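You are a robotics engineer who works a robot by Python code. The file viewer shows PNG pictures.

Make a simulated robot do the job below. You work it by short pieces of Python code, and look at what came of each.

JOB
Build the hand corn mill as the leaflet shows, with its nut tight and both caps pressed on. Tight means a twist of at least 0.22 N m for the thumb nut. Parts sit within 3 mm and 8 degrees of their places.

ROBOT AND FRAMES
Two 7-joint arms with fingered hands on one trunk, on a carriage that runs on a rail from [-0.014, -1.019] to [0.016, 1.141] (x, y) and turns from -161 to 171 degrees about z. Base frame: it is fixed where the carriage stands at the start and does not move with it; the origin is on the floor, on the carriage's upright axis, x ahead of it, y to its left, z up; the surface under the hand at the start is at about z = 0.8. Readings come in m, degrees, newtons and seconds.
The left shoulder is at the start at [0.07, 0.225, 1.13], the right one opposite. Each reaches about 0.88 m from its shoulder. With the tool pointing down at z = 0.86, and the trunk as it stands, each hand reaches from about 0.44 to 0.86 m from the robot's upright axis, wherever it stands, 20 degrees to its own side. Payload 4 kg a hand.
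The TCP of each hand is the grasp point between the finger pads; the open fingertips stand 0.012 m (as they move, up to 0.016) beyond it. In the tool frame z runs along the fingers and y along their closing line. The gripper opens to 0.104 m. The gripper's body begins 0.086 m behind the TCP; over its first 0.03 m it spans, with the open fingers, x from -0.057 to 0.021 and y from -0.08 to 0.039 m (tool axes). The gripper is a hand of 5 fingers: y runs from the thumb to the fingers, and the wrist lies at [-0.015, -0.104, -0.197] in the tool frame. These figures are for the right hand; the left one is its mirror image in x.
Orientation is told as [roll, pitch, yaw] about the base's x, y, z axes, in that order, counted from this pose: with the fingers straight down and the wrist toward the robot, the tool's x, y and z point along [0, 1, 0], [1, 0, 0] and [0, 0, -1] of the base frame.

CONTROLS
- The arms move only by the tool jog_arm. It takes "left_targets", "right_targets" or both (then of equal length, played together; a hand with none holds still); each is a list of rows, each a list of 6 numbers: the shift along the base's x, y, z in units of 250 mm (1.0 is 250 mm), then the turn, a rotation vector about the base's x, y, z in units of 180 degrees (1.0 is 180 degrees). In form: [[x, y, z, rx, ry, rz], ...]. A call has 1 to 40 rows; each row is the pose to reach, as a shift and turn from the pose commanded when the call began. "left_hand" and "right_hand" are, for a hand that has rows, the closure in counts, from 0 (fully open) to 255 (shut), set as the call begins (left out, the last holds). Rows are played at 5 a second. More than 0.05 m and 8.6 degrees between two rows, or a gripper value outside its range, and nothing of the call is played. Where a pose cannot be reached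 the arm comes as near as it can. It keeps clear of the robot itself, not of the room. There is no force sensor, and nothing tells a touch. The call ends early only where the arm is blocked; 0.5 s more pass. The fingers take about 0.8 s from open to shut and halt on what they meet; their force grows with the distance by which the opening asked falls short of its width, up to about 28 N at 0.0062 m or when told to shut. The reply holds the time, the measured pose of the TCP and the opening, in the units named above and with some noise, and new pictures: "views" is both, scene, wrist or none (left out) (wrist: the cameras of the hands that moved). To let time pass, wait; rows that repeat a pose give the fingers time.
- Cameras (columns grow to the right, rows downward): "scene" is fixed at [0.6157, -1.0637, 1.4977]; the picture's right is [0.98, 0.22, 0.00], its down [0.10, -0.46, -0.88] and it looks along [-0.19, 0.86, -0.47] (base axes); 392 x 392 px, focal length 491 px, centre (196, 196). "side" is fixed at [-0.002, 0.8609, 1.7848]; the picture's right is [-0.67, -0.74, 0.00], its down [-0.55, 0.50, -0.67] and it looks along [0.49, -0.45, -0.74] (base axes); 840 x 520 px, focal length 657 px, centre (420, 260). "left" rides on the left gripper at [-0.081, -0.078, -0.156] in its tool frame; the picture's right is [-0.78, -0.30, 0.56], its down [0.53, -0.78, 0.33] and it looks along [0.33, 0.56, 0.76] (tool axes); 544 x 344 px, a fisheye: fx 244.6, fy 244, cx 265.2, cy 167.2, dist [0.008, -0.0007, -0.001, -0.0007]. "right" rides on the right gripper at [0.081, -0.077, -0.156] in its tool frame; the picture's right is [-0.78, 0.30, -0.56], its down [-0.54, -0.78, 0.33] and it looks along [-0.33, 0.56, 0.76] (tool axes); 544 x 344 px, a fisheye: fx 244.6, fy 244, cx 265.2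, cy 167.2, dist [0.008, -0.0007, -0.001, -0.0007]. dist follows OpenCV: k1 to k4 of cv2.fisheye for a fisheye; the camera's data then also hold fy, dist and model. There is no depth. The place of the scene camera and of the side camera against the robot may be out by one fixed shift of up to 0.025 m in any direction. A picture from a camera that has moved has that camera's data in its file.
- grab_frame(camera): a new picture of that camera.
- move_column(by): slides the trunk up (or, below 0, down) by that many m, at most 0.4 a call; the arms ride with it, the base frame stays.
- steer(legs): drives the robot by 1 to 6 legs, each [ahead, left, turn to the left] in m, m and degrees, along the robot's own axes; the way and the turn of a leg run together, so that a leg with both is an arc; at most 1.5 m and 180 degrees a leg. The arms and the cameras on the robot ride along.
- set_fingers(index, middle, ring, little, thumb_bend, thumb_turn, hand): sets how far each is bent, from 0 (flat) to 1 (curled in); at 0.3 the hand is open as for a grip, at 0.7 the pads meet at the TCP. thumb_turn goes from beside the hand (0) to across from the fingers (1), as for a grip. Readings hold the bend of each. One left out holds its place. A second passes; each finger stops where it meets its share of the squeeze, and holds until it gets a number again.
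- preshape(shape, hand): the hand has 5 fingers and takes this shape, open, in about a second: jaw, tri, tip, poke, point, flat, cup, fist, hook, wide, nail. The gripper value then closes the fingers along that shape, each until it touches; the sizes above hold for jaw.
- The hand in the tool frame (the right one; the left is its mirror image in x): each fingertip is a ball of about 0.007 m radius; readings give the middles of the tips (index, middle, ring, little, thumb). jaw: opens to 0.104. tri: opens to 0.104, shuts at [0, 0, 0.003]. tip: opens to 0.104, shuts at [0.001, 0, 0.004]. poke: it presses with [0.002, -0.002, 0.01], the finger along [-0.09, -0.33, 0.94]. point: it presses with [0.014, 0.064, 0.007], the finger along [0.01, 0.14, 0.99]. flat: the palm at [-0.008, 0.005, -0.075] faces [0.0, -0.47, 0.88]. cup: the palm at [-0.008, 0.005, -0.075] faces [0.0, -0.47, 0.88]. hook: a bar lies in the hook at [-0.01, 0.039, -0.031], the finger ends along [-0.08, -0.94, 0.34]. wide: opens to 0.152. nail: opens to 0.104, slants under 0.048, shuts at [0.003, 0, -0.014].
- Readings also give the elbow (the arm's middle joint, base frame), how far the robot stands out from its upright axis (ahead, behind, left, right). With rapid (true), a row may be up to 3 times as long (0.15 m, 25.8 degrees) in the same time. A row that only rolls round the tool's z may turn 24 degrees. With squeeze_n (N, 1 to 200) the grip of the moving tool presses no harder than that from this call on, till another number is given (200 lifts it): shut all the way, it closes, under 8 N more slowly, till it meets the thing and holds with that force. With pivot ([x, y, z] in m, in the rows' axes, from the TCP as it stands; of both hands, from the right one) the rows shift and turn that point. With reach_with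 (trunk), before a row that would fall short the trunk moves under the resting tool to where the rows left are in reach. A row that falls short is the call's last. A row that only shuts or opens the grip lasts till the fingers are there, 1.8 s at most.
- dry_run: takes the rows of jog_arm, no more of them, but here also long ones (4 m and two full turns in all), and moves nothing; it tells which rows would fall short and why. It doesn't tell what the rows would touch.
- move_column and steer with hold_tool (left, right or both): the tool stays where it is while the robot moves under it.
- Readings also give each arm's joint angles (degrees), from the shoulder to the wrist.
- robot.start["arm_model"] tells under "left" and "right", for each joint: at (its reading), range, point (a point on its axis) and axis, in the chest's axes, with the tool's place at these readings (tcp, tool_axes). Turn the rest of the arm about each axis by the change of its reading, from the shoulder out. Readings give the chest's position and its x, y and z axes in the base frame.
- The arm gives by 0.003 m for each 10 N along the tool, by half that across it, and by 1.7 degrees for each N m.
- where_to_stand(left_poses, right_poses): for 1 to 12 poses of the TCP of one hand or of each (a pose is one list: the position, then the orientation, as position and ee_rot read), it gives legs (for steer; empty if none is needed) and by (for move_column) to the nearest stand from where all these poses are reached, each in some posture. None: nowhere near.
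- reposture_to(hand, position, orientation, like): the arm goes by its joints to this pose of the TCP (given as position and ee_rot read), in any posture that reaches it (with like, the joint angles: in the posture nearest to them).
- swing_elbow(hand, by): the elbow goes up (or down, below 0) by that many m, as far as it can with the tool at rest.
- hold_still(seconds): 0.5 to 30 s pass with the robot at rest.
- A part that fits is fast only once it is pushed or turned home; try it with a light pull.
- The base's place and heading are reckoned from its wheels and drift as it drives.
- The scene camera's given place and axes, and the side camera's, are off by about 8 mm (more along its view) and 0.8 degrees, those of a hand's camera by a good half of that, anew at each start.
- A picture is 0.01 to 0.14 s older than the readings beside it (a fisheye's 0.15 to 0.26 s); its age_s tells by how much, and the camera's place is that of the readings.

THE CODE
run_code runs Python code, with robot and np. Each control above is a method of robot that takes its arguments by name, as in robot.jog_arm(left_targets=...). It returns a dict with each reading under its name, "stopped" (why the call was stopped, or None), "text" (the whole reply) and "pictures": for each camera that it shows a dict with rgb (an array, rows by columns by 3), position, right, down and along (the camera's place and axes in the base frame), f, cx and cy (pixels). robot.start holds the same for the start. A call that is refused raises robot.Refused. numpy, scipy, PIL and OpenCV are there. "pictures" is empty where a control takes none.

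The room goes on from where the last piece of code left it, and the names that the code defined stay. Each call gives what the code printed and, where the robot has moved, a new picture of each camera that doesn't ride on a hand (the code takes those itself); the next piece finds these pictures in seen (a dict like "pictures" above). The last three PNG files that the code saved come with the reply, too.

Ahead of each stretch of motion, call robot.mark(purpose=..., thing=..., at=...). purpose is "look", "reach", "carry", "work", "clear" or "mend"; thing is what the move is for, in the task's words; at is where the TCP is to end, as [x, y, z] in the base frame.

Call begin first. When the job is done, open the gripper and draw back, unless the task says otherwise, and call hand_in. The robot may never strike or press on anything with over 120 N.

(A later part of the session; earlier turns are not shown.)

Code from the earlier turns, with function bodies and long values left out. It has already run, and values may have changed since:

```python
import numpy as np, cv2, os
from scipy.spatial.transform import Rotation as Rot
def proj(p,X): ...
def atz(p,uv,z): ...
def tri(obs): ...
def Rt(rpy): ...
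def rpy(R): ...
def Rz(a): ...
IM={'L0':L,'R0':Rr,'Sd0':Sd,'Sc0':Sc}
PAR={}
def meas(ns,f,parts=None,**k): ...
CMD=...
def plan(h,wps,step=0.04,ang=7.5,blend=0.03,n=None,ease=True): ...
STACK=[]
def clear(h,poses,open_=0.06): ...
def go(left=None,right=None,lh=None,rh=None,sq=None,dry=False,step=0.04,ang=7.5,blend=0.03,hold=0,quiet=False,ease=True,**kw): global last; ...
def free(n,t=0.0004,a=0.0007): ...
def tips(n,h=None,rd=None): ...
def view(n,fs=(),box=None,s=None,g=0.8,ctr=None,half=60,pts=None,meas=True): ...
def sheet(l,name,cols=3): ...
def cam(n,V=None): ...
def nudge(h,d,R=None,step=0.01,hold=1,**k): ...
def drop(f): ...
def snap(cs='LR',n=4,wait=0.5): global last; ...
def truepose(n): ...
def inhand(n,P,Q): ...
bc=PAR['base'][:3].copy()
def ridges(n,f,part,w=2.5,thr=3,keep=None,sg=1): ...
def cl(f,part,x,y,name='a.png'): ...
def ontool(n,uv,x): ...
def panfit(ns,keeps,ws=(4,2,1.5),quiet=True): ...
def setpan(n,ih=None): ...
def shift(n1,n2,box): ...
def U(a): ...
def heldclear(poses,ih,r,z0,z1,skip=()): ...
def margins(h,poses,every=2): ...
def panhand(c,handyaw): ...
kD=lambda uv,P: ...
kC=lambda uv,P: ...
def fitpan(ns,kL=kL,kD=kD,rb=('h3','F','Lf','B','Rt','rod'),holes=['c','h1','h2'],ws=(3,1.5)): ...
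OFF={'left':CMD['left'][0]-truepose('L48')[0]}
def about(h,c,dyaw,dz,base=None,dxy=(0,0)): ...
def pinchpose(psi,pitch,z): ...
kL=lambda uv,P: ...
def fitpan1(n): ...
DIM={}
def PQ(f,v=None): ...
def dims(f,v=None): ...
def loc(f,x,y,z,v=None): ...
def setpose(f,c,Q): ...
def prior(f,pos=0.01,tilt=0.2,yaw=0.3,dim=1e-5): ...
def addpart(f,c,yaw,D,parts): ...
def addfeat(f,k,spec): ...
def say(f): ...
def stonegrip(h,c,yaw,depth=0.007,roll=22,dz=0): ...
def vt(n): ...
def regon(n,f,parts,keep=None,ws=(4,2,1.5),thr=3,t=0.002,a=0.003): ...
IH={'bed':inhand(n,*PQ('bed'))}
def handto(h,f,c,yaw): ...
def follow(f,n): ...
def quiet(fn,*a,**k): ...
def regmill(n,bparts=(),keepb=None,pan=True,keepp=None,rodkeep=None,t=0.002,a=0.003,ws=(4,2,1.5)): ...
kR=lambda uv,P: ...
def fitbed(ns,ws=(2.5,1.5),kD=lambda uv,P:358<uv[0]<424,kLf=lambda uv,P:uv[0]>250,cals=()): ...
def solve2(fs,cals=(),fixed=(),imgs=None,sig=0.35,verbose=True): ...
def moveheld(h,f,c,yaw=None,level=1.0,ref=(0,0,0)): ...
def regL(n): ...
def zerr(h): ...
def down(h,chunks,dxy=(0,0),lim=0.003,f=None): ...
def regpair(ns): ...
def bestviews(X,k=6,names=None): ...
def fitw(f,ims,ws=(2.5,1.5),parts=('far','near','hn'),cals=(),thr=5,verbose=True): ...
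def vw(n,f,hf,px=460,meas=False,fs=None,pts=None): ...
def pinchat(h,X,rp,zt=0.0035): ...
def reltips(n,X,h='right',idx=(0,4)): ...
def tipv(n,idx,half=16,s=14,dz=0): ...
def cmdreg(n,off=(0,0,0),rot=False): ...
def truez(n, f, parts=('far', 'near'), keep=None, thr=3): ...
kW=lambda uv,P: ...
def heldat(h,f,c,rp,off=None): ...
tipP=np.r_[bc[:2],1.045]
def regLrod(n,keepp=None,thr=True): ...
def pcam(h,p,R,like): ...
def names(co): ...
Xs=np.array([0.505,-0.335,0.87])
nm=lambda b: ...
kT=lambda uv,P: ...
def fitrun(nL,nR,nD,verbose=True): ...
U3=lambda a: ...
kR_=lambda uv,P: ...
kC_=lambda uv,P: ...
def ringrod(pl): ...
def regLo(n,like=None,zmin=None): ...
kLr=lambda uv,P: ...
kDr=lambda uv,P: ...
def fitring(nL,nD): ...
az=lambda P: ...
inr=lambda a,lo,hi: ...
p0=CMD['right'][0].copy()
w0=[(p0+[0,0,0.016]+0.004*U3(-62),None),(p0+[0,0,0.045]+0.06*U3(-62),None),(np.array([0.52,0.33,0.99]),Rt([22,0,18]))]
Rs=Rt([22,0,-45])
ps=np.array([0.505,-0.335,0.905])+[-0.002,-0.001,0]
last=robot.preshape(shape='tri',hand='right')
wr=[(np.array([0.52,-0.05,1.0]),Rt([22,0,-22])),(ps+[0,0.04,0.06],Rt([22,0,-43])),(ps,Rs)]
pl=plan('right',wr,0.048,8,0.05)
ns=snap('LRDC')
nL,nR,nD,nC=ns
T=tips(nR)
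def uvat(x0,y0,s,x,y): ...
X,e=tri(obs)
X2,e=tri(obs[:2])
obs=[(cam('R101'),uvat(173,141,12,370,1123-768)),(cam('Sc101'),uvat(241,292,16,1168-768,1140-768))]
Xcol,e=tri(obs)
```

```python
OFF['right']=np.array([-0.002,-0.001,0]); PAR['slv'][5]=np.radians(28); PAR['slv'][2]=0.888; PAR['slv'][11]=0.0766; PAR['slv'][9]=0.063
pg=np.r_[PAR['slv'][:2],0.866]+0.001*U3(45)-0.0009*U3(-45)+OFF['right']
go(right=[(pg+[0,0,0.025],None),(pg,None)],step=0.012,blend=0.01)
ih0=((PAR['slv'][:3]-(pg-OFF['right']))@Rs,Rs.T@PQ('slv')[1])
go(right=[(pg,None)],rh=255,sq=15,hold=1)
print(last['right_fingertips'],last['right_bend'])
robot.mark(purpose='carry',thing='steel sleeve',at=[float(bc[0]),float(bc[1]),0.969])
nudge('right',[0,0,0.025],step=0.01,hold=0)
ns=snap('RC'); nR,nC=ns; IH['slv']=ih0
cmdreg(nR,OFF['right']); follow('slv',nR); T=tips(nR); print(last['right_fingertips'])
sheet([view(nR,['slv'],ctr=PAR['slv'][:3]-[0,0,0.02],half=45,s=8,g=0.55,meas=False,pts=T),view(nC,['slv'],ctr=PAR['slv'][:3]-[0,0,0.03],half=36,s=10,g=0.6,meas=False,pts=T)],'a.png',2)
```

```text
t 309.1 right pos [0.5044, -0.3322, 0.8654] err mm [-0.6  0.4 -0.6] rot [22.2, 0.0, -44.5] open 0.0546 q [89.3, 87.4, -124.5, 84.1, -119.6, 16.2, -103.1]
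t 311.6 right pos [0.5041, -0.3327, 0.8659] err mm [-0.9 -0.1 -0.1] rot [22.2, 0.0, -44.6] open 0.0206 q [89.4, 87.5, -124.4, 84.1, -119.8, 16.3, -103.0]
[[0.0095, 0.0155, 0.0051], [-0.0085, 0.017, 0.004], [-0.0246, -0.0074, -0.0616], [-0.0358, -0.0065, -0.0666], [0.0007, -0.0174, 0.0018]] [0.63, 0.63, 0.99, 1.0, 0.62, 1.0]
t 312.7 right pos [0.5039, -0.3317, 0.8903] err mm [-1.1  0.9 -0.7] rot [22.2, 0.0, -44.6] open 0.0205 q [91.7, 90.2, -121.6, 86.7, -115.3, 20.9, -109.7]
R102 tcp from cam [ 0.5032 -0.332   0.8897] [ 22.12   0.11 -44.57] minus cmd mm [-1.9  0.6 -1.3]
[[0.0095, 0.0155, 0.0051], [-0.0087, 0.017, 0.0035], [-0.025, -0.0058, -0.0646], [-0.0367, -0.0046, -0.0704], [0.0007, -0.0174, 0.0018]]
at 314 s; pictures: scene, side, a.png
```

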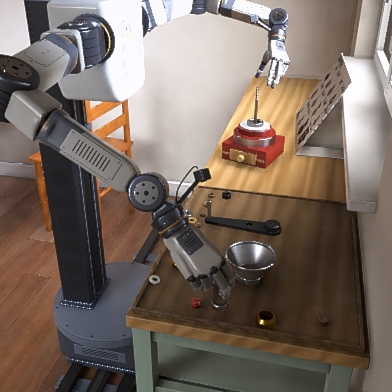

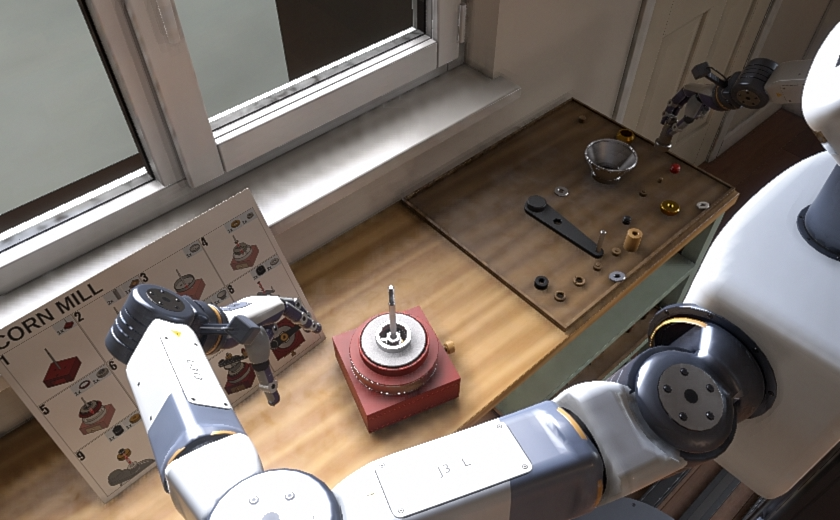

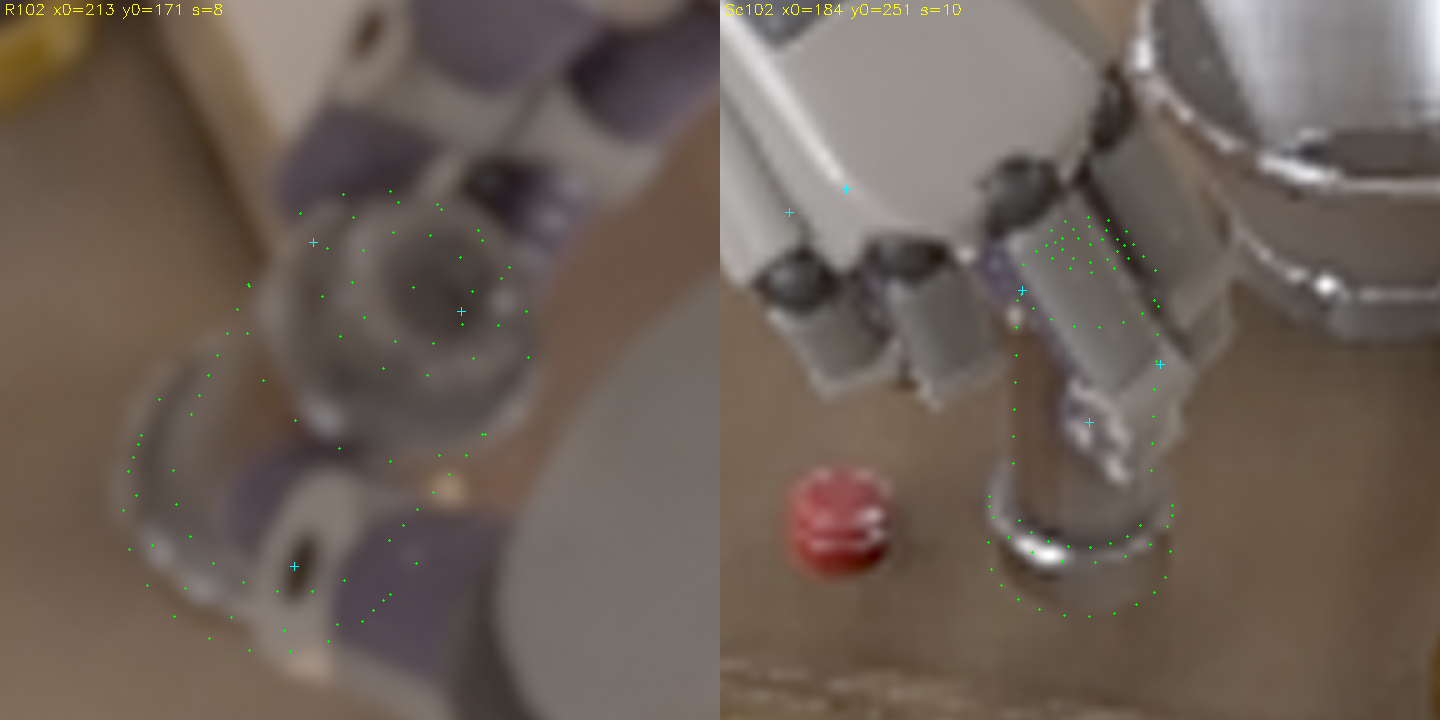

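```python
Qs=Rot.from_rotvec(np.radians(3)*U3(-45)).as_matrix()@PQ('slv')[1]; print(Qs[:,2],U3(-135))
Pg=truepose(nR)[0]; setpose('slv',Pg+Rot.from_rotvec(np.radians(3)*U3(-45)).as_matrix()@(PAR['slv'][:3]-Pg),Qs); IH['slv']=inhand(nR,*PQ('slv'))
OFF['right']=np.array([0.0,-0.002,0.0])
wF=handto('right','slv',np.r_[bc[:2],1.045+0.014+0.0766],14+60); print(wF[0],rpy(wF[1]))
wr=[(CMD['right'][0]+[-0.005,0.02,0.07],None),(np.array([0.52,-0.05,1.06]),Rt([23,0,-30])),(wF[0]+[0.02,-0.14,0.008],Rt([24,0,-5])),wF]
pl=plan('right',wr,0.048,8,0.05); print(margins('right',pl),clear('right',pl,0.02),heldclear(pl,IH['slv'],0.018,-0.0766,0))
go(right=wr,step=0.046,ang=8,blend=0.05)
ns=snap('LRDC'); nL,nR,nD,nC=ns
cmdreg(nR,OFF['right']); follow('slv',nR); regLo(nL,'L95'); Xm=PAR['slv'][:3]-[0,0,0.05]
sheet([view(nL,['slv','thr'],box=(240,0,340,100),s=7,meas=False),view(nR,['slv','base'],box=(190,170,330,310),s=5,g=0.6,meas=False),view(nD,['slv','thr'],ctr=Xm,half=45,s=8,meas=False),view(nC,['slv','thr'],ctr=Xm,half=30,s=12,meas=False)],'a.png',2)
```

```text
[-0.0371 -0.0398  0.9985] [-0.7071 -0.7071  0.    ]
[0.4733 0.4873 1.1136] [19.0001  0.0225  0.9938]
[47, 40, 29, 21, 15, 12, 13, 17, 25, 29, 21, 21] {} {'rod': (0.01, 19)}
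t 320.3 right pos [0.4725, 0.4899, 1.1131] err mm [-0.8  2.6 -0.5] rot [19.4, 0.2, 1.1] open 0.0201 q [104.7, -2.0, -93.3, 98.3, -116.6, 75.3, -67.7]
L103 tcp from cam [0.4775 0.6561 1.0203] [-22.2   -0.47 -60.03] minus cmd mm [ 1.1 -1.4  0.3]
R103 tcp from cam [0.4725 0.4899 1.112 ] [19.33 -0.12  1.16] minus cmd mm [-0.8  2.5 -1.6]
reg L103 [-0.1 -0.3 -1.1  1.1 -2.7  0.2] cmd-true [-1.4  1.5  0.7]
at 322 s; pictures: scene, side, a.png
```

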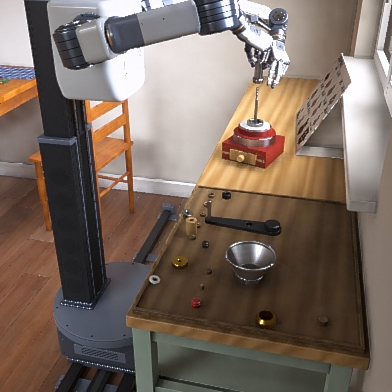

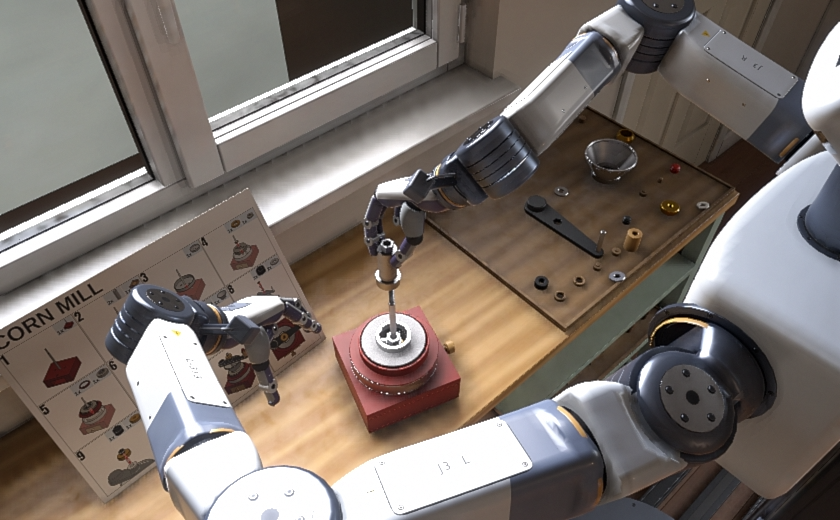

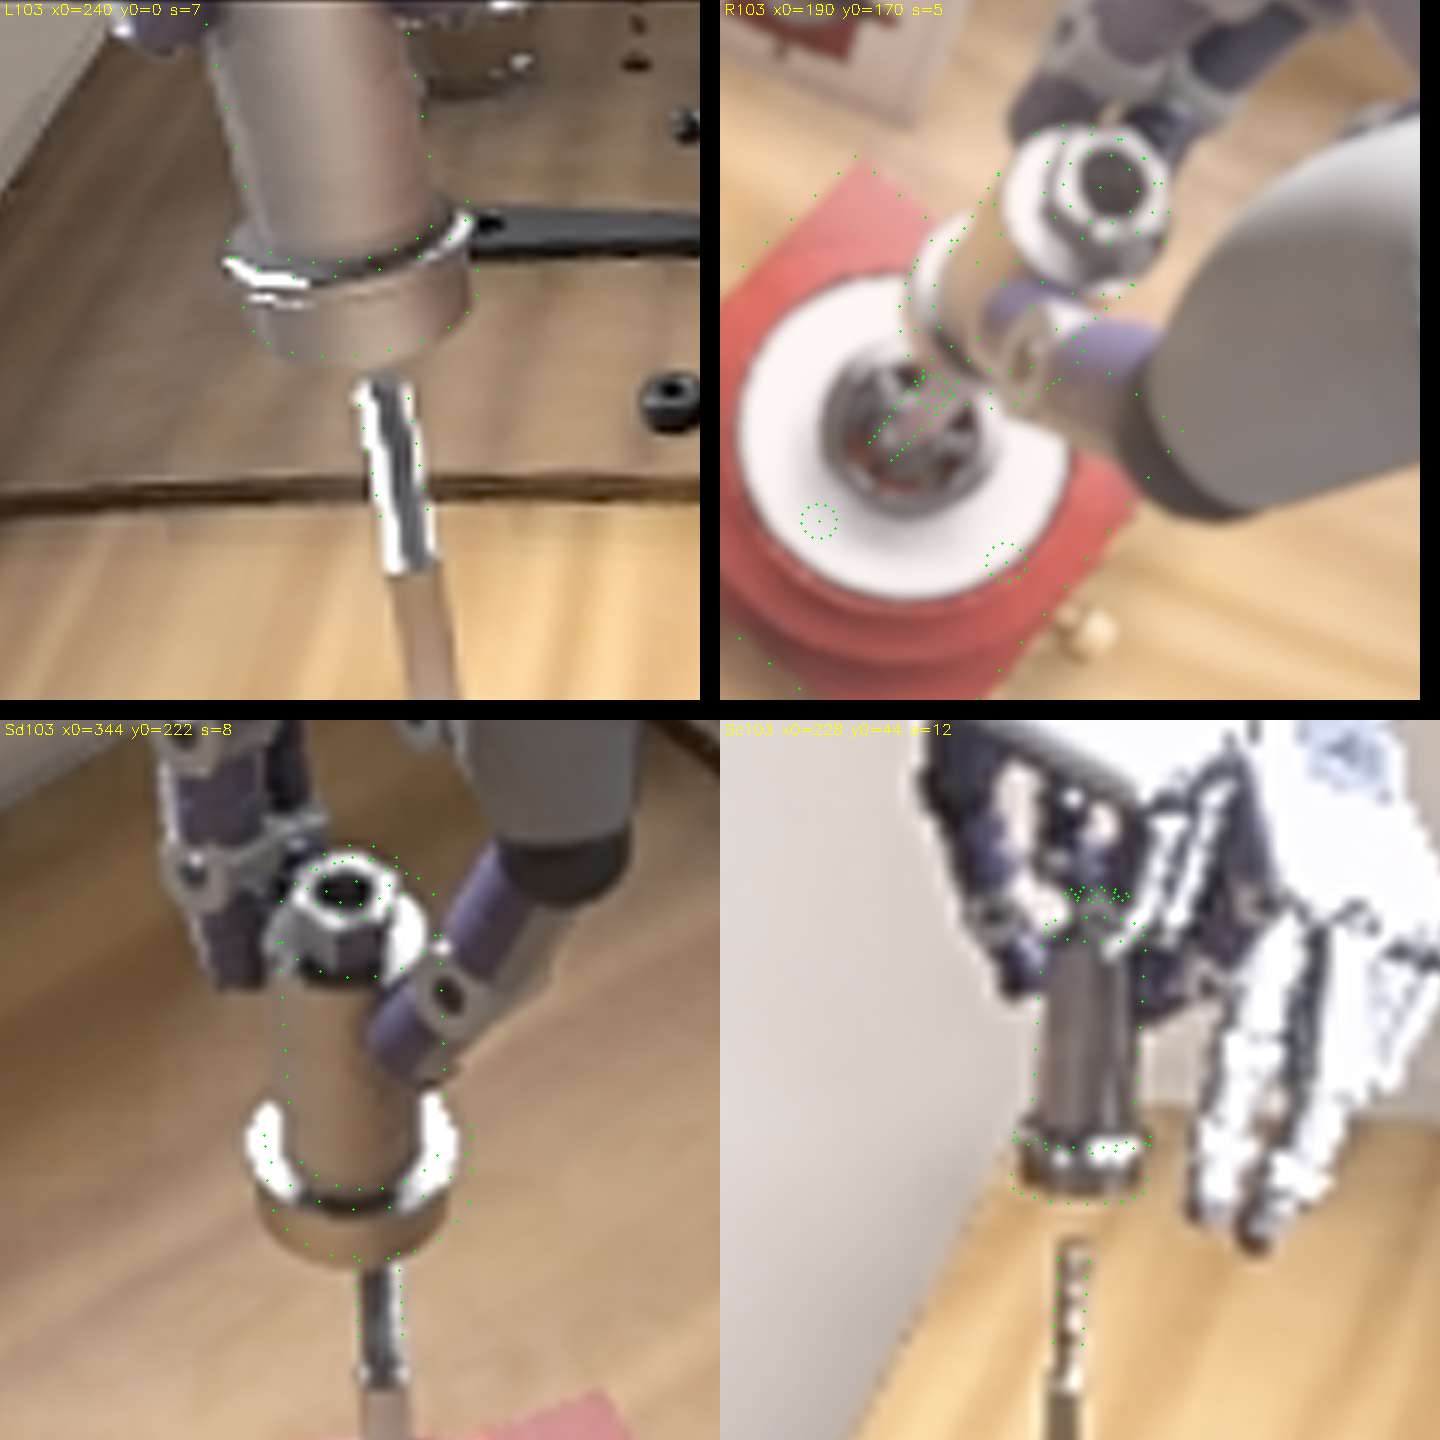

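```python
addfeat('slv','fb',('near','0,0,-H,rb',10,80)); DIM['slv'].append('rb'); PAR['slv']=np.r_[PAR['slv'],0.0165]; addfeat('slv','fs',('sil','0,0,-H+0.002,-L-0.004,rb',3))
PAR['slv'][:2]+=[0.0005,0.0015]
prior('slv',0.004,0.06,0.3,[0.0005,0.001,0.001,0.002,0.001,0.002,0.0005,0.001]); free(nR,0.002,0.003)
for w in(2.5,2,1.5):
    meas([nL],'slv',['sil','fb','fs'],w=w,thr=4)
    meas([nD],'slv',['fb','fs','hole','hex'],w=min(w,2),thr=4); meas([nD],'slv',['sil'],w=min(w,2),thr=4,keep=lambda uv,P:uv[0]<386 or uv[1]>270)
    meas([nR],'slv',['hole','hex','sh','shn'],w=w,thr=4); meas([nR],'slv',['sil'],w=w,thr=4,keep=lambda uv,P:uv[0]<250 and uv[1]<225)
    meas([nR],'run',['top'],w=w,thr=4,keep=lambda uv,P:uv[0]<222 or uv[1]>262); meas([nR],'base',['F','Rt','B','Lf'],w=w,thr=4,keep=lambda uv,P:uv[0]<232 or uv[1]>272)
    quiet(solve2,['slv'],[nR],['run','base'])
solve2(['slv'],[nR],['run','base']); say('slv'); H_=dims('slv')['H']
print('bottom',np.round((loc('slv',0,0,-H_)-tipP)*1000,1),'cmd-true',np.round((CMD['right'][0]-truepose(nR)[0])*1000,1))
sheet([view(nL,['slv','thr'],box=(240,0,340,100),s=7),view(nR,['slv','run'],box=(190,170,330,310),s=5,g=0.8),view(nD,['slv','thr'],ctr=Xm,half=45,s=8),view(nC,['slv','thr'],ctr=Xm,half=30,s=12,meas=False)],'a.png',2)
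```

```text
calR103 [ 0.8  2.  -0.1  1.8  0.9 -1.5] +- [0.5 0.5 0.5 1.2 1.3 2. ]
slv [ 476.   489.6 1132.7   48.9   38.8 1216.3] +- [ 0.4  0.3  0.5  5.1  6.3 41. ]
{('L103', 'slv'): (19, 0.34), ('Sd103', 'slv'): (40, 0.19), ('R103', 'slv'): (38, 0.28), ('R103', 'run'): (33, 0.25), ('R103', 'base'): (32, 0.16)}
slv c [0.476  0.4896 1.1327] from rod mm [1.8 1.3] axis deg [ 2.2 -2.8] yaw 69.7 {'a': np.float64(8.4), 'hx': np.float64(10.5), 'r': np.float64(12.8), 'L': np.float64(63.0), 'rf': np.float64(18.0), 'H': np.float64(74.6), 'ri': np.float64(5.3), 'rb': np.float64(16.3)}
bottom [-1.1  4.9 13.2] cmd-true [ 0.2 -4.7  1.9]
at 322 s; pictures: a.png
```

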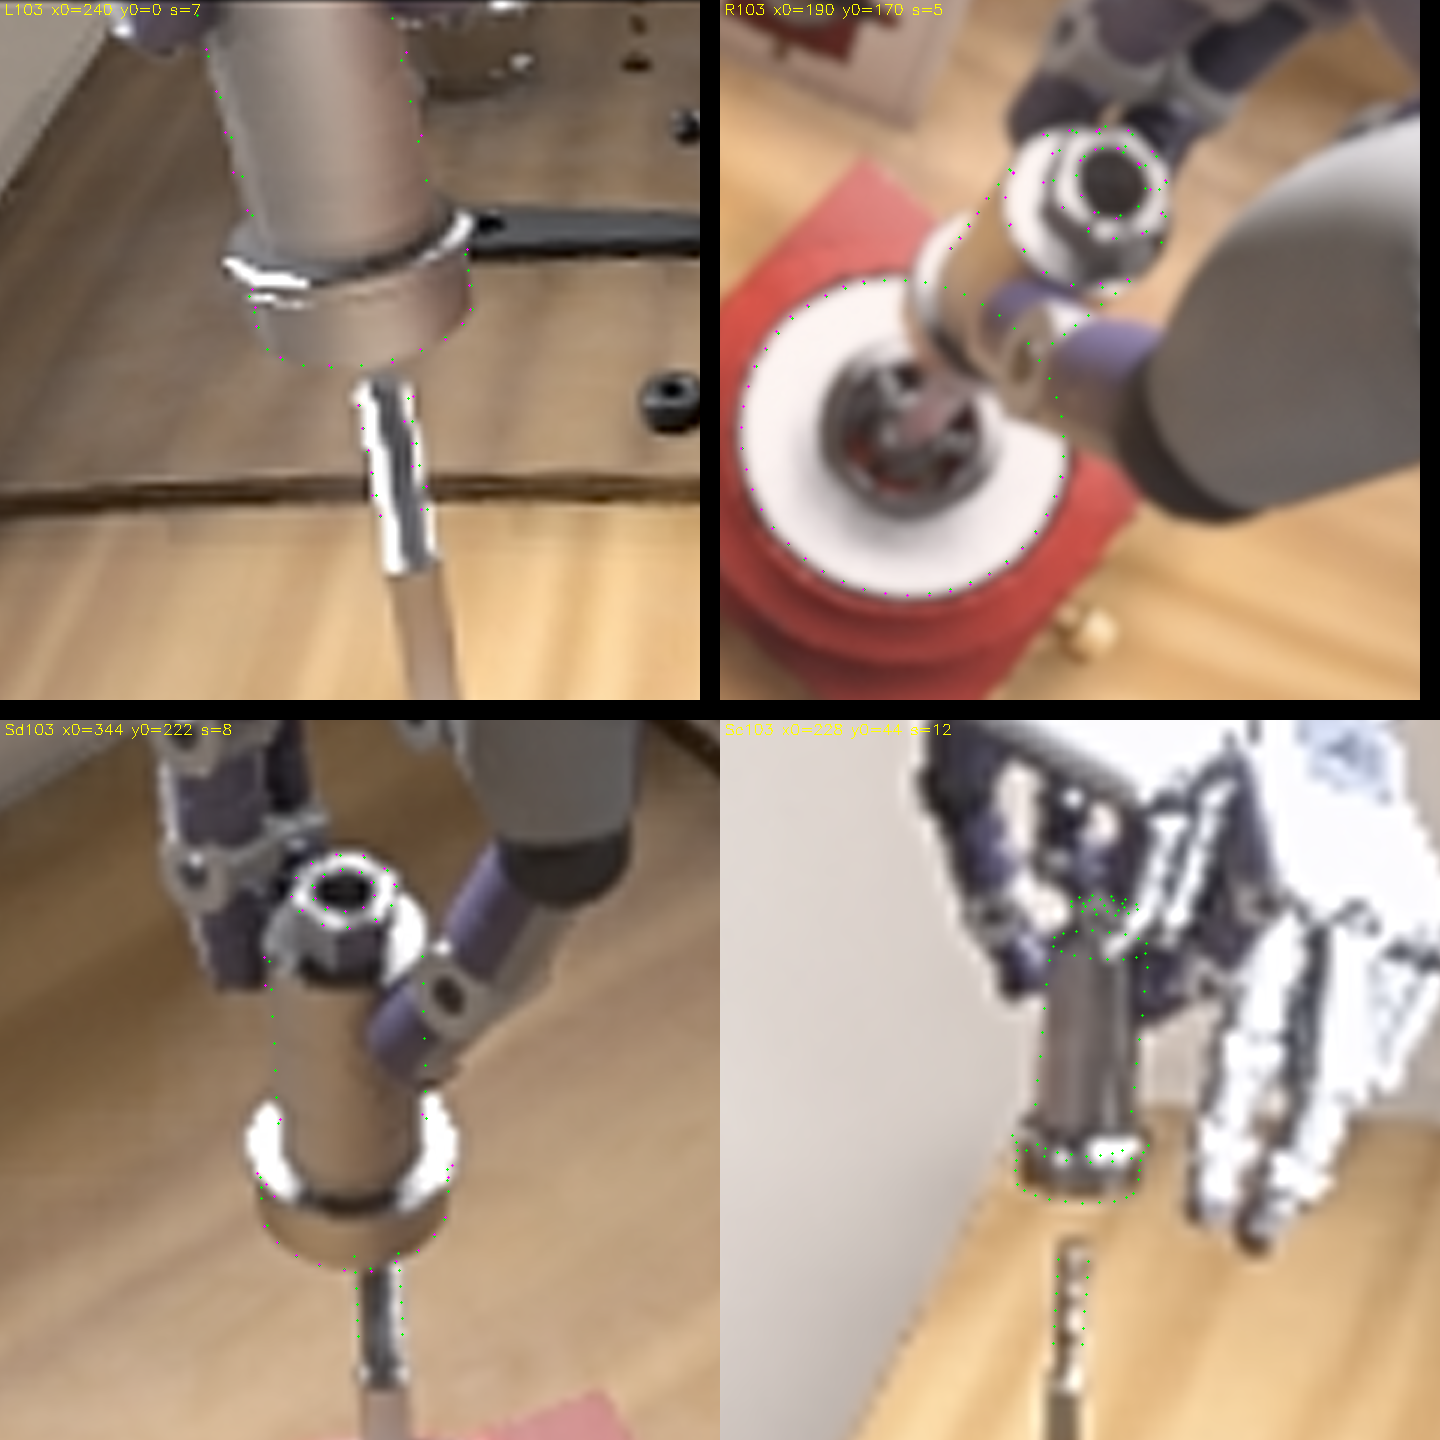

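```python
OFF['right']=CMD['right'][0]-truepose(nR)[0]
w_,(cT,QT)=moveheld('right','slv',np.r_[bc[:2],1.045+0.002],level=1.0,ref=(0,0,-H_))
go(right=[w_],step=0.005,ang=1.5); setpose('slv',cT,QT)
def fitslv(nL,nR,nD,top=False):
    drop('slv'); prior('slv',0.003,0.05,0.3,1e-5); free(nR,0.002,0.003); uD=proj(cam(nD),PAR['slv'][:3])[0]
    for w in(2.5,2,1.5):
        meas([nL],'slv',['sil','fb','fs']+(['hex','hole'] if top else []),w=w,thr=4)
        meas([nD],'slv',['fb','fs','hole','hex'],w=min(w,2),thr=4); meas([nD],'slv',['sil'],w=min(w,2),thr=4,keep=lambda uv,P:uv[0]<uD[0]-1 or uv[1]>uD[1]+27)
        meas([nR],'slv',['hole','hex','sh','shn'],w=w,thr=4); meas([nR],'slv',['sil'],w=w,thr=4,keep=lambda uv,P:uv[0]<250 and uv[1]<225)
        meas([nR],'run',['top'],w=w,thr=4,keep=lambda uv,P:uv[0]<222 or uv[1]>262); meas([nR],'base',['F','Rt','B','Lf'],w=w,thr=4,keep=lambda uv,P:uv[0]<232 or uv[1]>272)
        quiet(solve2,['slv'],[nR],['run','base'])
    solve2(['slv'],[nR],['run','base']); say('slv')
    print('bottom',np.round((loc('slv',0,0,-H_)-tipP)*1000,1),'cmd-true',np.round((CMD['right'][0]-truepose(nR)[0])*1000,1))
ns=snap('LRD'); nL,nR,nD=ns
cmdreg(nR,OFF['right']); regLo(nL,'L95'); fitslv(nL,nR,nD); Xm=PAR['slv'][:3]-[0,0,0.05]
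sheet([view(nL,['slv','thr'],box=(240,0,340,100),s=6),view(nR,['slv','run'],box=(190,170,330,310),s=4,g=0.8),view(nD,['slv','thr'],ctr=Xm,half=45,s=7)],'a.png',3)
```

```text
t 324.8 right pos [0.472, 0.4859, 1.1015] err mm [-0.3  0.9 -0.8] rot [16.5, -1.9, 1.3] open 0.0193 q [101.5, -3.1, -92.2, 98.8, -121.0, 80.1, -69.2]
L104 tcp from cam [0.4775 0.6562 1.0203] [-22.2   -0.48 -60.03] minus cmd mm [ 1.1 -1.3  0.3]
R104 tcp from cam [0.4713 0.4863 1.1006] [16.56 -2.01  1.26] minus cmd mm [-0.9  1.2 -1.7]
reg L104 [ 0.2 -0.5 -1.2  0.6 -2.  -0.4] cmd-true [-1.6  1.7  0.9]
calR104 [ 2.   2.1  0.1 -0.7  0.4 -0.5] +- [0.4 0.4 0.4 1.  1.1 2. ]
slv [ 474.   486.6 1122.    -2.2  -27.1 1100.4] +- [ 0.2  0.2  0.3  3.4  3.4 43.6]
{('L104', 'slv'): (23, 0.43), ('Sd104', 'slv'): (45, 0.18), ('R104', 'slv'): (38, 0.28), ('R104', 'run'): (35, 0.15), ('R104', 'base'): (35, 0.25)}
slv c [0.474  0.4866 1.122 ] from rod mm [-0.2 -1.8] axis deg [-1.6  0.1] yaw 63.1 {'a': np.float64(8.4), 'hx': np.float64(10.5), 'r': np.float64(12.8), 'L': np.float64(63.0), 'rf': np.float64(18.0), 'H': np.float64(74.6), 'ri': np.float64(5.3), 'rb': np.float64(16.3)}
bottom [ 1.8 -2.   2.4] cmd-true [-1.  -3.2  1.6]
at 326 s; pictures: scene, side, a.png
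```

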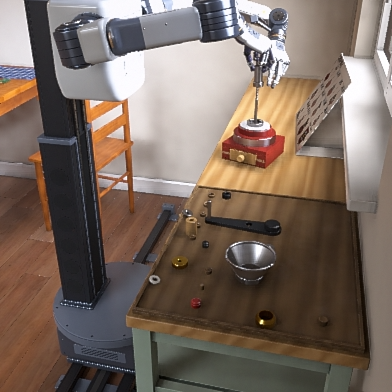

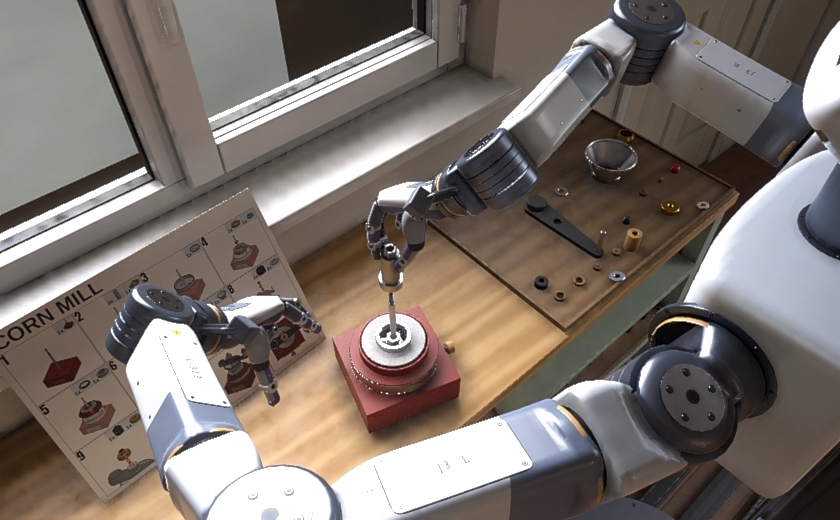

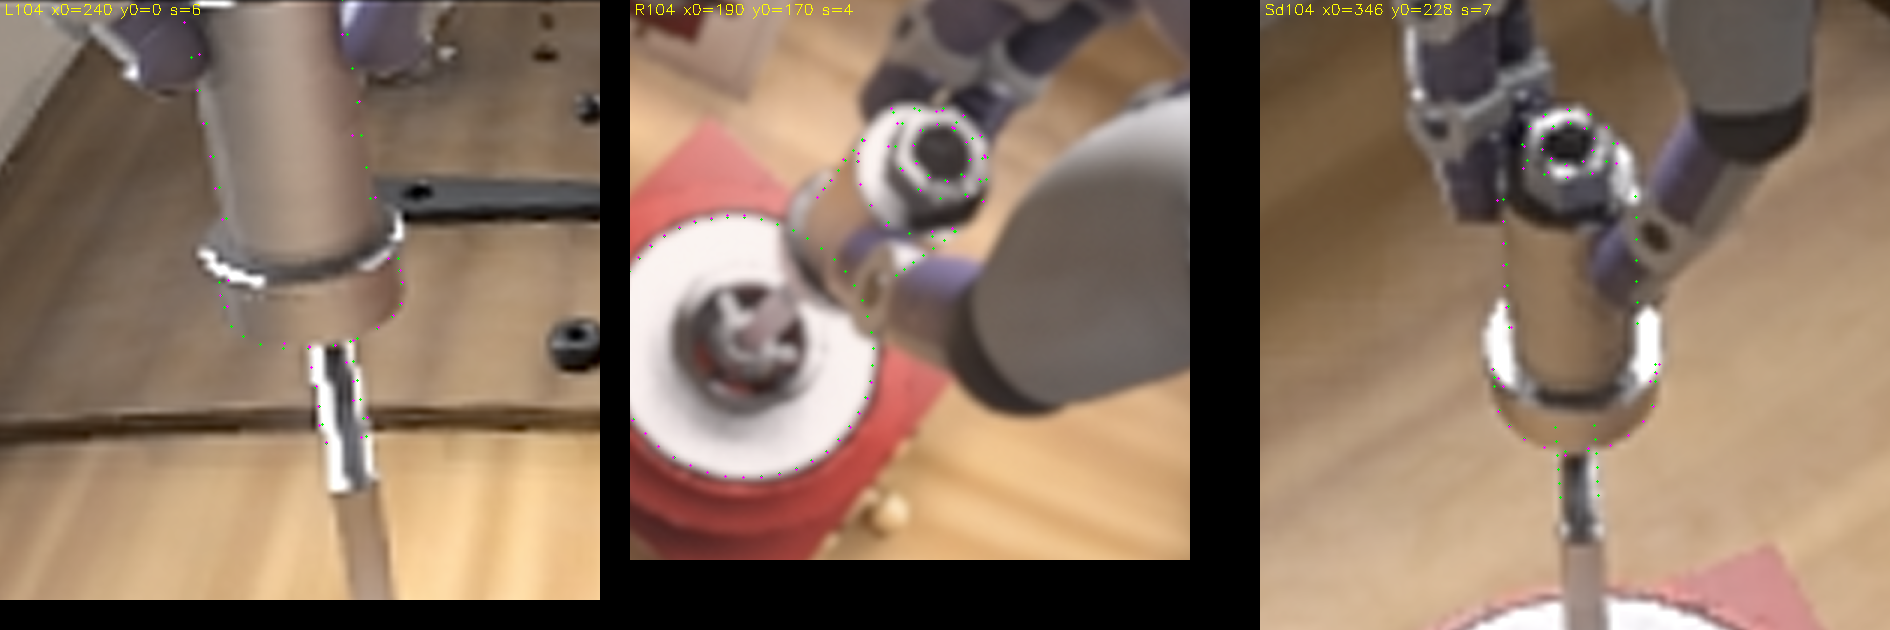

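```python
OFF['right']=CMD['right'][0]-truepose(nR)[0]
w_,(cT,QT)=moveheld('right','slv',np.r_[bc[:2],1.045-0.002]+[0.0002,-0.0003,0],level=0.8,ref=(0,0,-H_))
go(right=[w_,(w_[0]+[0,0,-0.018],None)],step=0.0035,ang=1.5,blend=0); setpose('slv',cT+[0,0,-0.018],QT)
ns=snap('LRD'); nL,nR,nD=ns
cmdreg(nR,OFF['right']); regLo(nL,'L95'); fitslv(nL,nR,nD); Xm=PAR['slv'][:3]-[0,0,0.05]
sheet([view(nL,['slv','thr'],box=(240,0,340,100),s=6),view(nR,['slv','run'],box=(190,170,330,310),s=4,g=0.8),view(nD,['slv','thr'],ctr=Xm,half=45,s=7)],'a.png',3)
```

```text
t 329.8 right pos [0.4721, 0.4882, 1.0802] err mm [0.3 1.6 0.2] rot [16.5, -0.8, 1.5] open 0.0193 q [99.5, -3.4, -93.9, 98.4, -122.1, 78.8, -68.4]
L105 tcp from cam [0.4775 0.6562 1.0203] [-22.2   -0.47 -60.03] minus cmd mm [ 1.1 -1.3  0.3]
R105 tcp from cam [0.4713 0.4878 1.0804] [16.49 -0.86  1.28] minus cmd mm [-0.5  1.2  0.4]
reg L105 [ 0.8 -0.8 -1.7  0.5  0.3  0.1] cmd-true [-1.8  2.   1.5]
calR105 [ 1.1  2.  -1.6  1.2  1.1 -2.1] +- [0.4 0.4 0.4 1.1 1.2 2. ]
slv [ 473.8  488.4 1100.1  -13.6    1.1 1195.7] +- [ 0.2  0.2  0.3  3.3  3.4 37.2]
{('L105', 'slv'): (27, 0.36), ('Sd105', 'slv'): (45, 0.21), ('R105', 'slv'): (41, 0.34), ('R105', 'run'): (33, 0.19), ('R105', 'base'): (34, 0.22)}
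slv c [0.4738 0.4884 1.1001] from rod mm [-0.3  0. ] axis deg [0.1 0.8] yaw 68.5 {'a': np.float64(8.4), 'hx': np.float64(10.5), 'r': np.float64(12.8), 'L': np.float64(63.0), 'rf': np.float64(18.0), 'H': np.float64(74.6), 'ri': np.float64(5.3), 'rb': np.float64(16.3)}
bottom [ -0.4  -1.  -19.6] cmd-true [-0.4 -3.3  1.2]
at 331 s; pictures: scene, side, a.png
```

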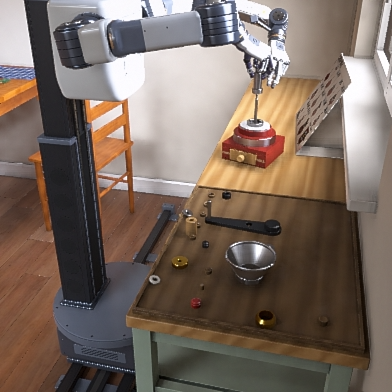

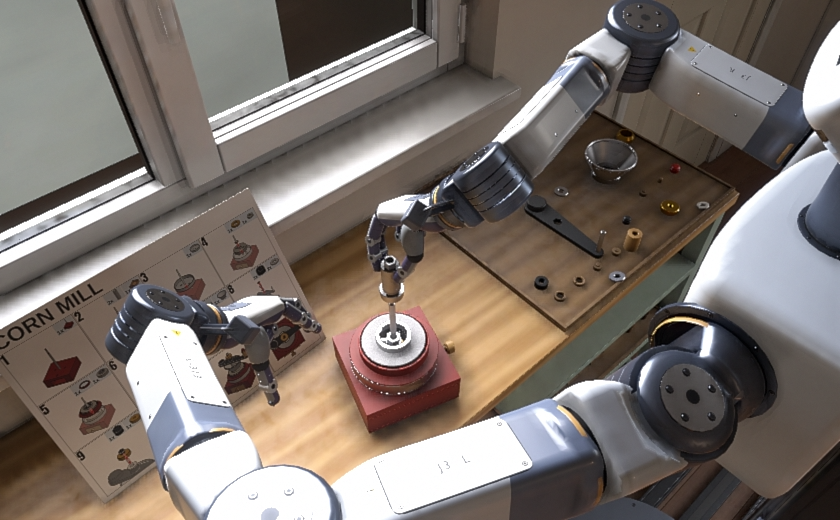

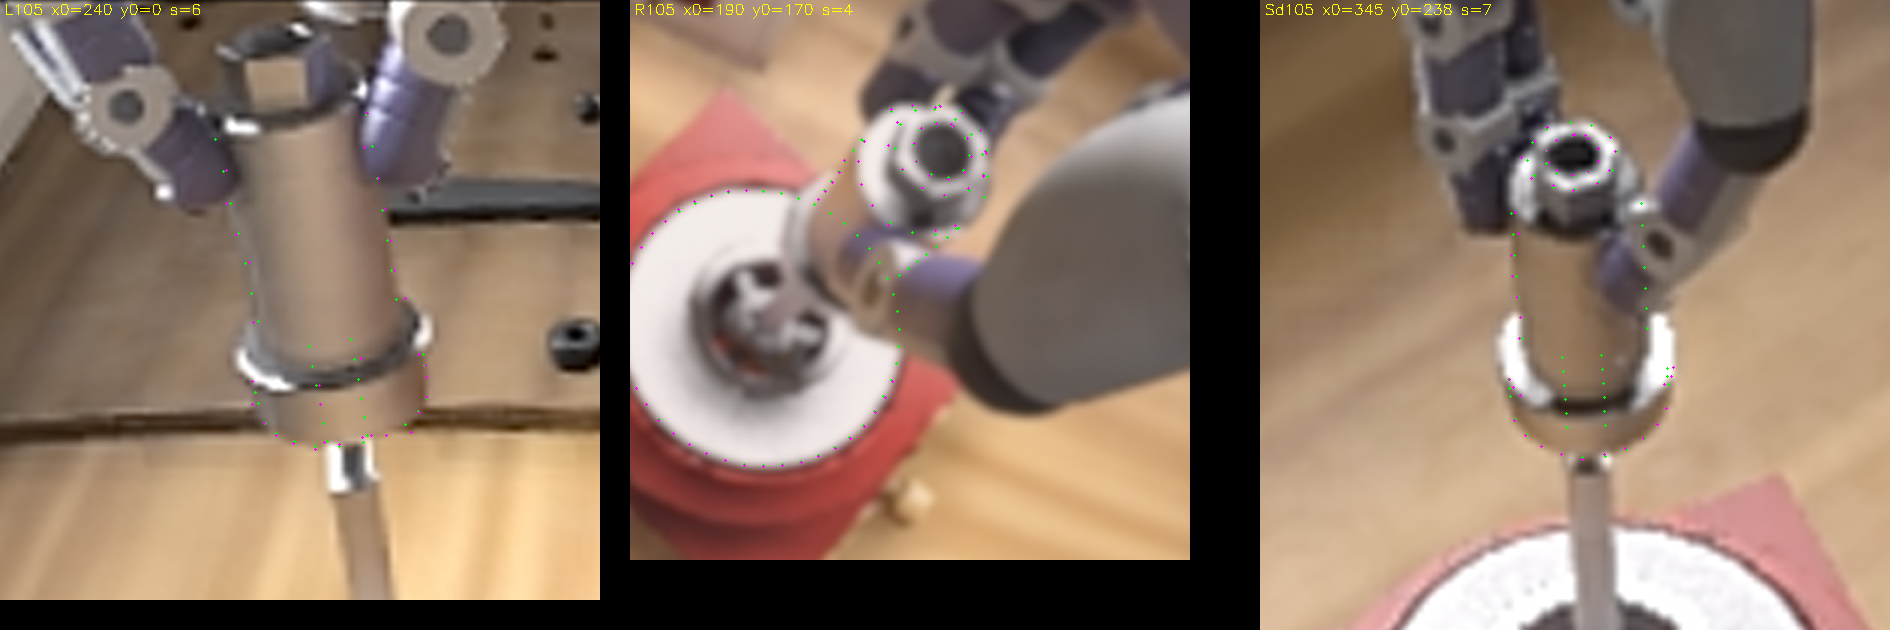

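```python
o_=cam('L105')['position']-np.r_[bc[:2],0]; print('L azimuth',np.degrees(np.arctan2(o_[1],o_[0]))); o_=cam('Sd105')['position']-np.r_[bc[:2],0]; print('Sd azimuth',np.degrees(np.arctan2(o_[1],o_[0])))
def rect(n,c,half=0.026,px=420,g=0.7):
    a=np.linspace(-half,half,px); Xg,Yg=np.meshgrid(a,-a); P=np.c_[c[0]+Xg.ravel(),c[1]+Yg.ravel(),np.full(px*px,c[2])]
    uv=proj(cam(n),P).astype(np.float32); im=cv2.remap(np.array(IM[n]['rgb'],np.float32),uv[:,0].reshape(px,px),uv[:,1].reshape(px,px),cv2.INTER_CUBIC)
    im=(255*(np.clip(im,0,255)/255)**g).astype(np.uint8).copy(); cv2.putText(im,n,(4,14),0,0.45,(255,255,0),1); return im
def hexdraw(im,a,yaw,half=0.026,col=(0,255,0)):
    px=im.shape[0]
    for t in np.radians(yaw+60*np.arange(6)):
        q=(px/2+np.array([np.cos(t),-np.sin(t)])*a/np.cos(np.pi/6)/half*px/2); cv2.circle(im,(int(q[0]),int(q[1])),2,col,-1)
    return im
cH=np.r_[PAR['run'][:2],0.9161+0.0062]
cmdreg('R100',(-0.0002,-0.0026,0.0006)); regon('R100','run',['top','htop'],keep=lambda uv,P:inr(az(P),40,170))
sheet([hexdraw(rect(n,cH),0.010,13) for n in('L95','L101','L103','L105','L99','L100','Sd95','Sd101','Sd103','R99','R100','R104')],'a.png',4)
sheet([hexdraw(rect(n,PAR['slv'][:3],0.016),0.0084,68.5,0.016) for n in('Sd105','R105','L105')],'b.png',3)
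```

```text
L azimuth 102.82876870709916
Sd azimuth 141.71726633267792
reg R100 [-0.2  0.7  0.5  0.3  1.2  0.1] cmd-true [-0.3 -1.9 -2.1] [22.87 -1.08 28.18]
at 331 s; pictures: a.png, b.png
```

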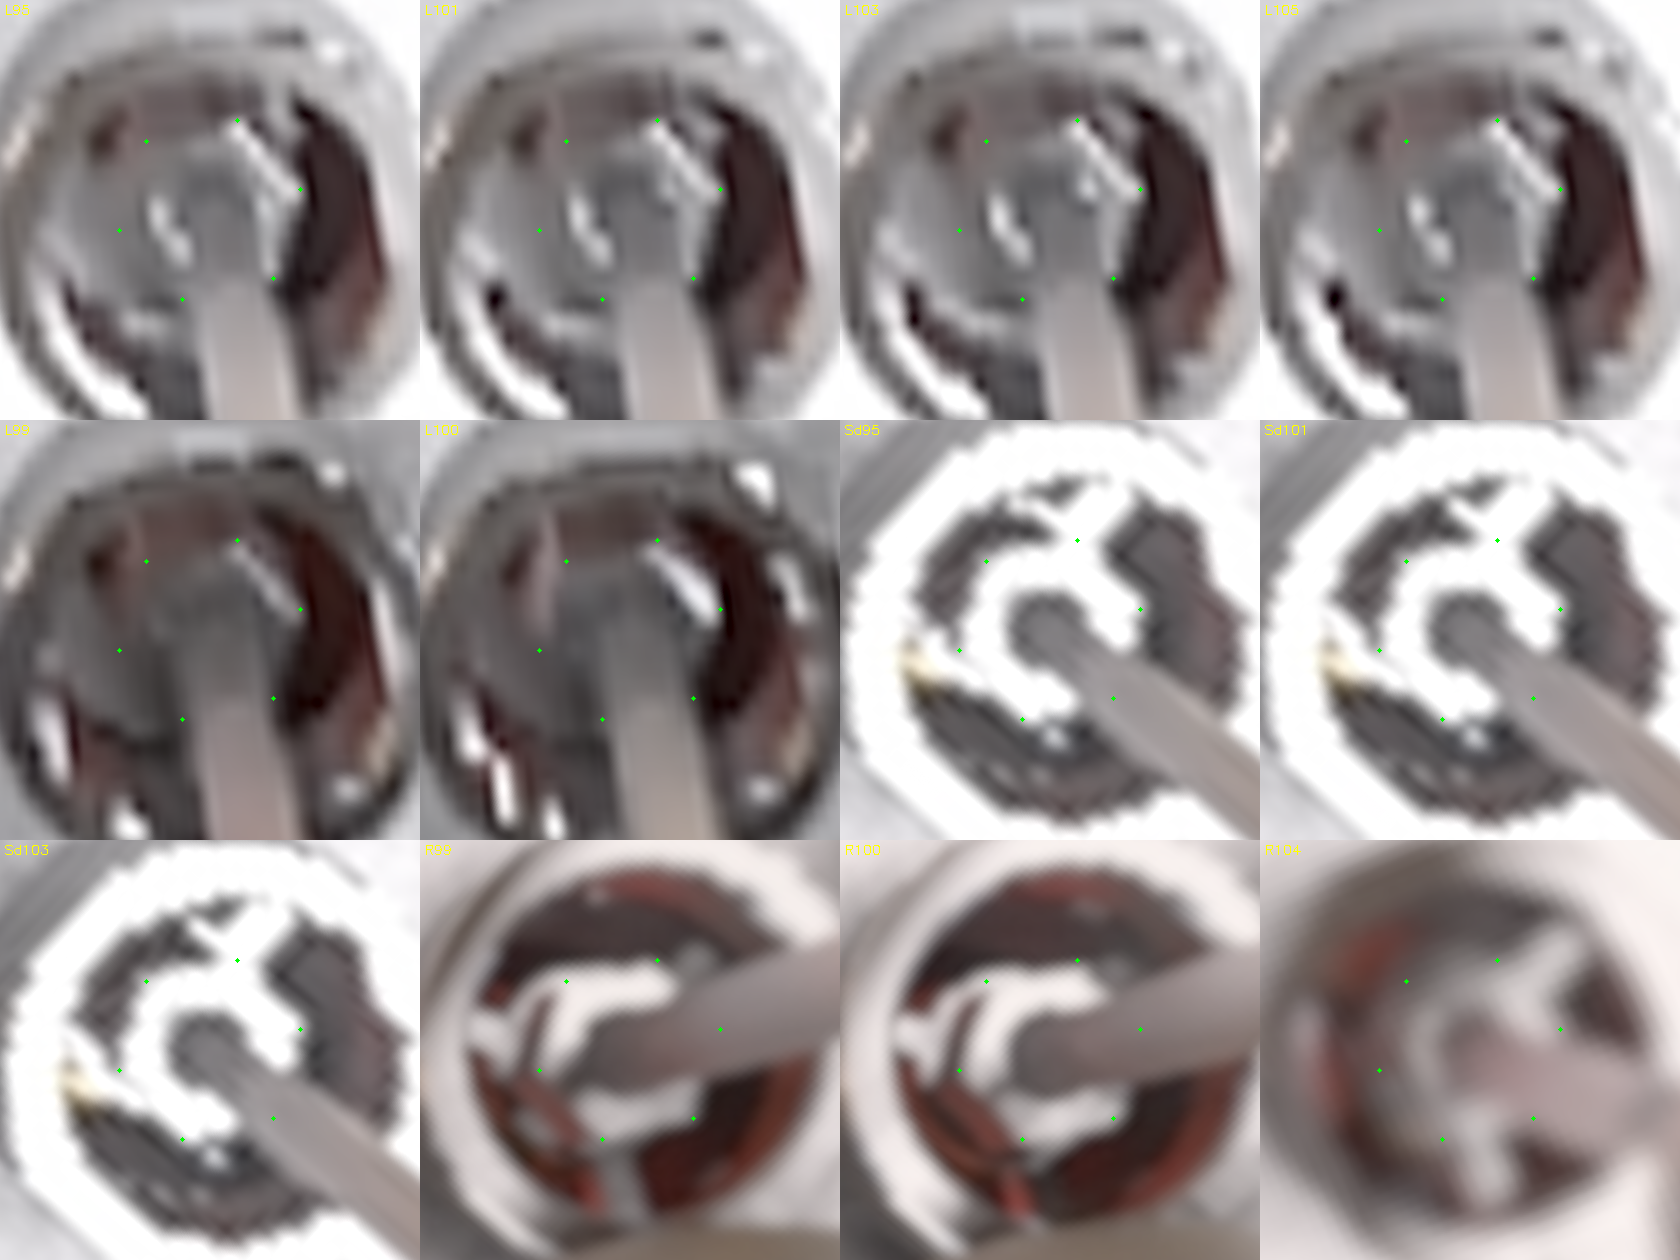

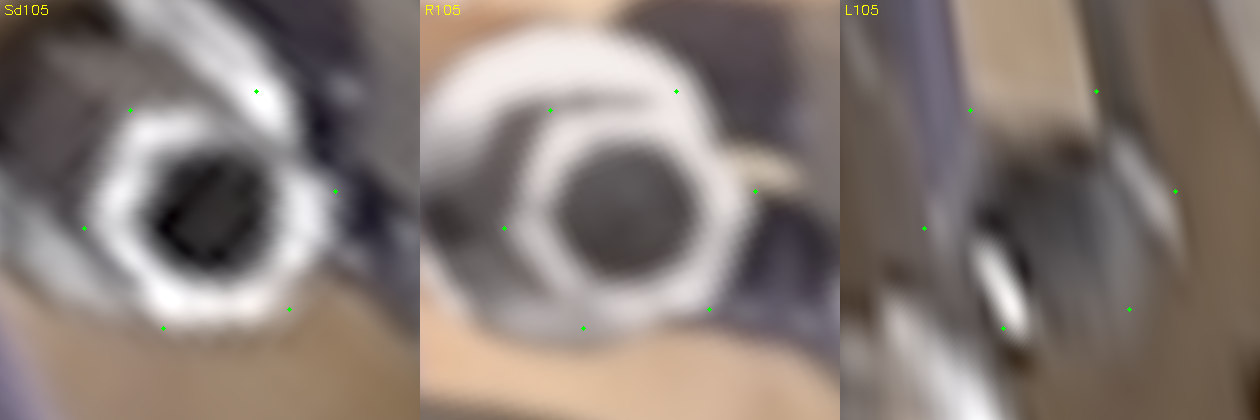

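```python
PAR['slv'][6]=0.008
ok=down('right',[(0.03,0.005)],dxy=(0.0003,0.0004),f='slv')
if ok:
    OFF['right']=np.array([-0.0004,-0.003,0.0])
    p_,R_=CMD['right']; c_=PAR['slv'][:3]+[0,0,0]; ax=np.r_[(p_-(truepose(nR)[0]-PAR['slv'][:3]))[:2],0]
    ax[:2]=IM[nR]['cmd'][0][:2]-truepose(nR)[0][:2]+bc[:2]
    go(right=[(ax+Rz(5)@(p_-ax)+[0,0,-0.065],Rz(5)@R_)],step=0.012); PAR['slv'][2]-=0.065; PAR['slv'][5]+=np.radians(5)
ns=snap('LRD'); nL,nR,nD=ns
cmdreg(nR,(-0.0004,-0.003,0.0)); regLo(nL,'L95',1.2); fitslv(nL,nR,nD,True); Xm=PAR['slv'][:3]-[0,0,0.035]
sheet([view(nL,['slv','thr'],ctr=Xm,half=55,s=6),view(nR,['slv','run'],box=(190,150,330,310),s=4,g=0.8),view(nD,['slv','thr'],ctr=Xm,half=45,s=7)],'a.png',3)
sheet([hexdraw(rect(n,PAR['slv'][:3],0.016),0.008,13,0.016) for n in(nD,nR,nL)],'b.png',3)
```

```text
t 335.0 right pos [0.4708, 0.4878, 1.0499] err mm [-1.3  0.8 -0.1] rot [16.5, -0.8, 1.5] open 0.0197 q [94.7, -3.5, -94.1, 98.6, -126.9, 79.8, -68.3]
t 336.8 right pos [0.4716, 0.4887, 0.9866] err mm [-0.3  1.9  1.6] rot [16.4, -0.8, 6.1] open 0.02 q [81.5, -1.8, -94.8, 97.6, -139.1, 76.9, -74.4]
L106 tcp from cam [0.4776 0.6562 1.0202] [-22.2   -0.48 -60.04] minus cmd mm [ 1.2 -1.3  0.2]
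R106 tcp from cam [0.4719 0.4893 0.9847] [16.64 -0.77  6.08] minus cmd mm [-0.1  2.5 -0.3]
reg L106 [-0.3 -0.6 -1.5  0.8 -3.1 -0.2] cmd-true [-1.4  1.8  1.1]
calR106 [ 1.2  1.3 -1.4 -2.5  1.8 -2.8] +- [0.5 0.5 0.3 1.6 1.7 1.8]
slv [ 474.3  487.5 1004.9   25.2    4.6 1269.7] +- [ 0.2  0.2  0.3  3.3  3.4 36.9]
{('L106', 'slv'): (44, 0.45), ('Sd106', 'slv'): (40, 0.31), ('R106', 'slv'): (37, 0.47), ('R106', 'run'): (28, 0.13), ('R106', 'base'): (31, 0.25)}
slv c [0.4743 0.4875 1.0049] from rod mm [ 0.1 -0.8] axis deg [ 0.3 -1.4] yaw 72.7 {'a': np.float64(8.0), 'hx': np.float64(10.5), 'r': np.float64(12.8), 'L': np.float64(63.0), 'rf': np.float64(18.0), 'H': np.float64(74.6), 'ri': np.float64(5.3), 'rb': np.float64(16.3)}
bottom [  -0.2    1.  -114.7] cmd-true [-0.8 -3.1  1.8]
at 338 s; pictures: scene, side, a.png, b.png
```

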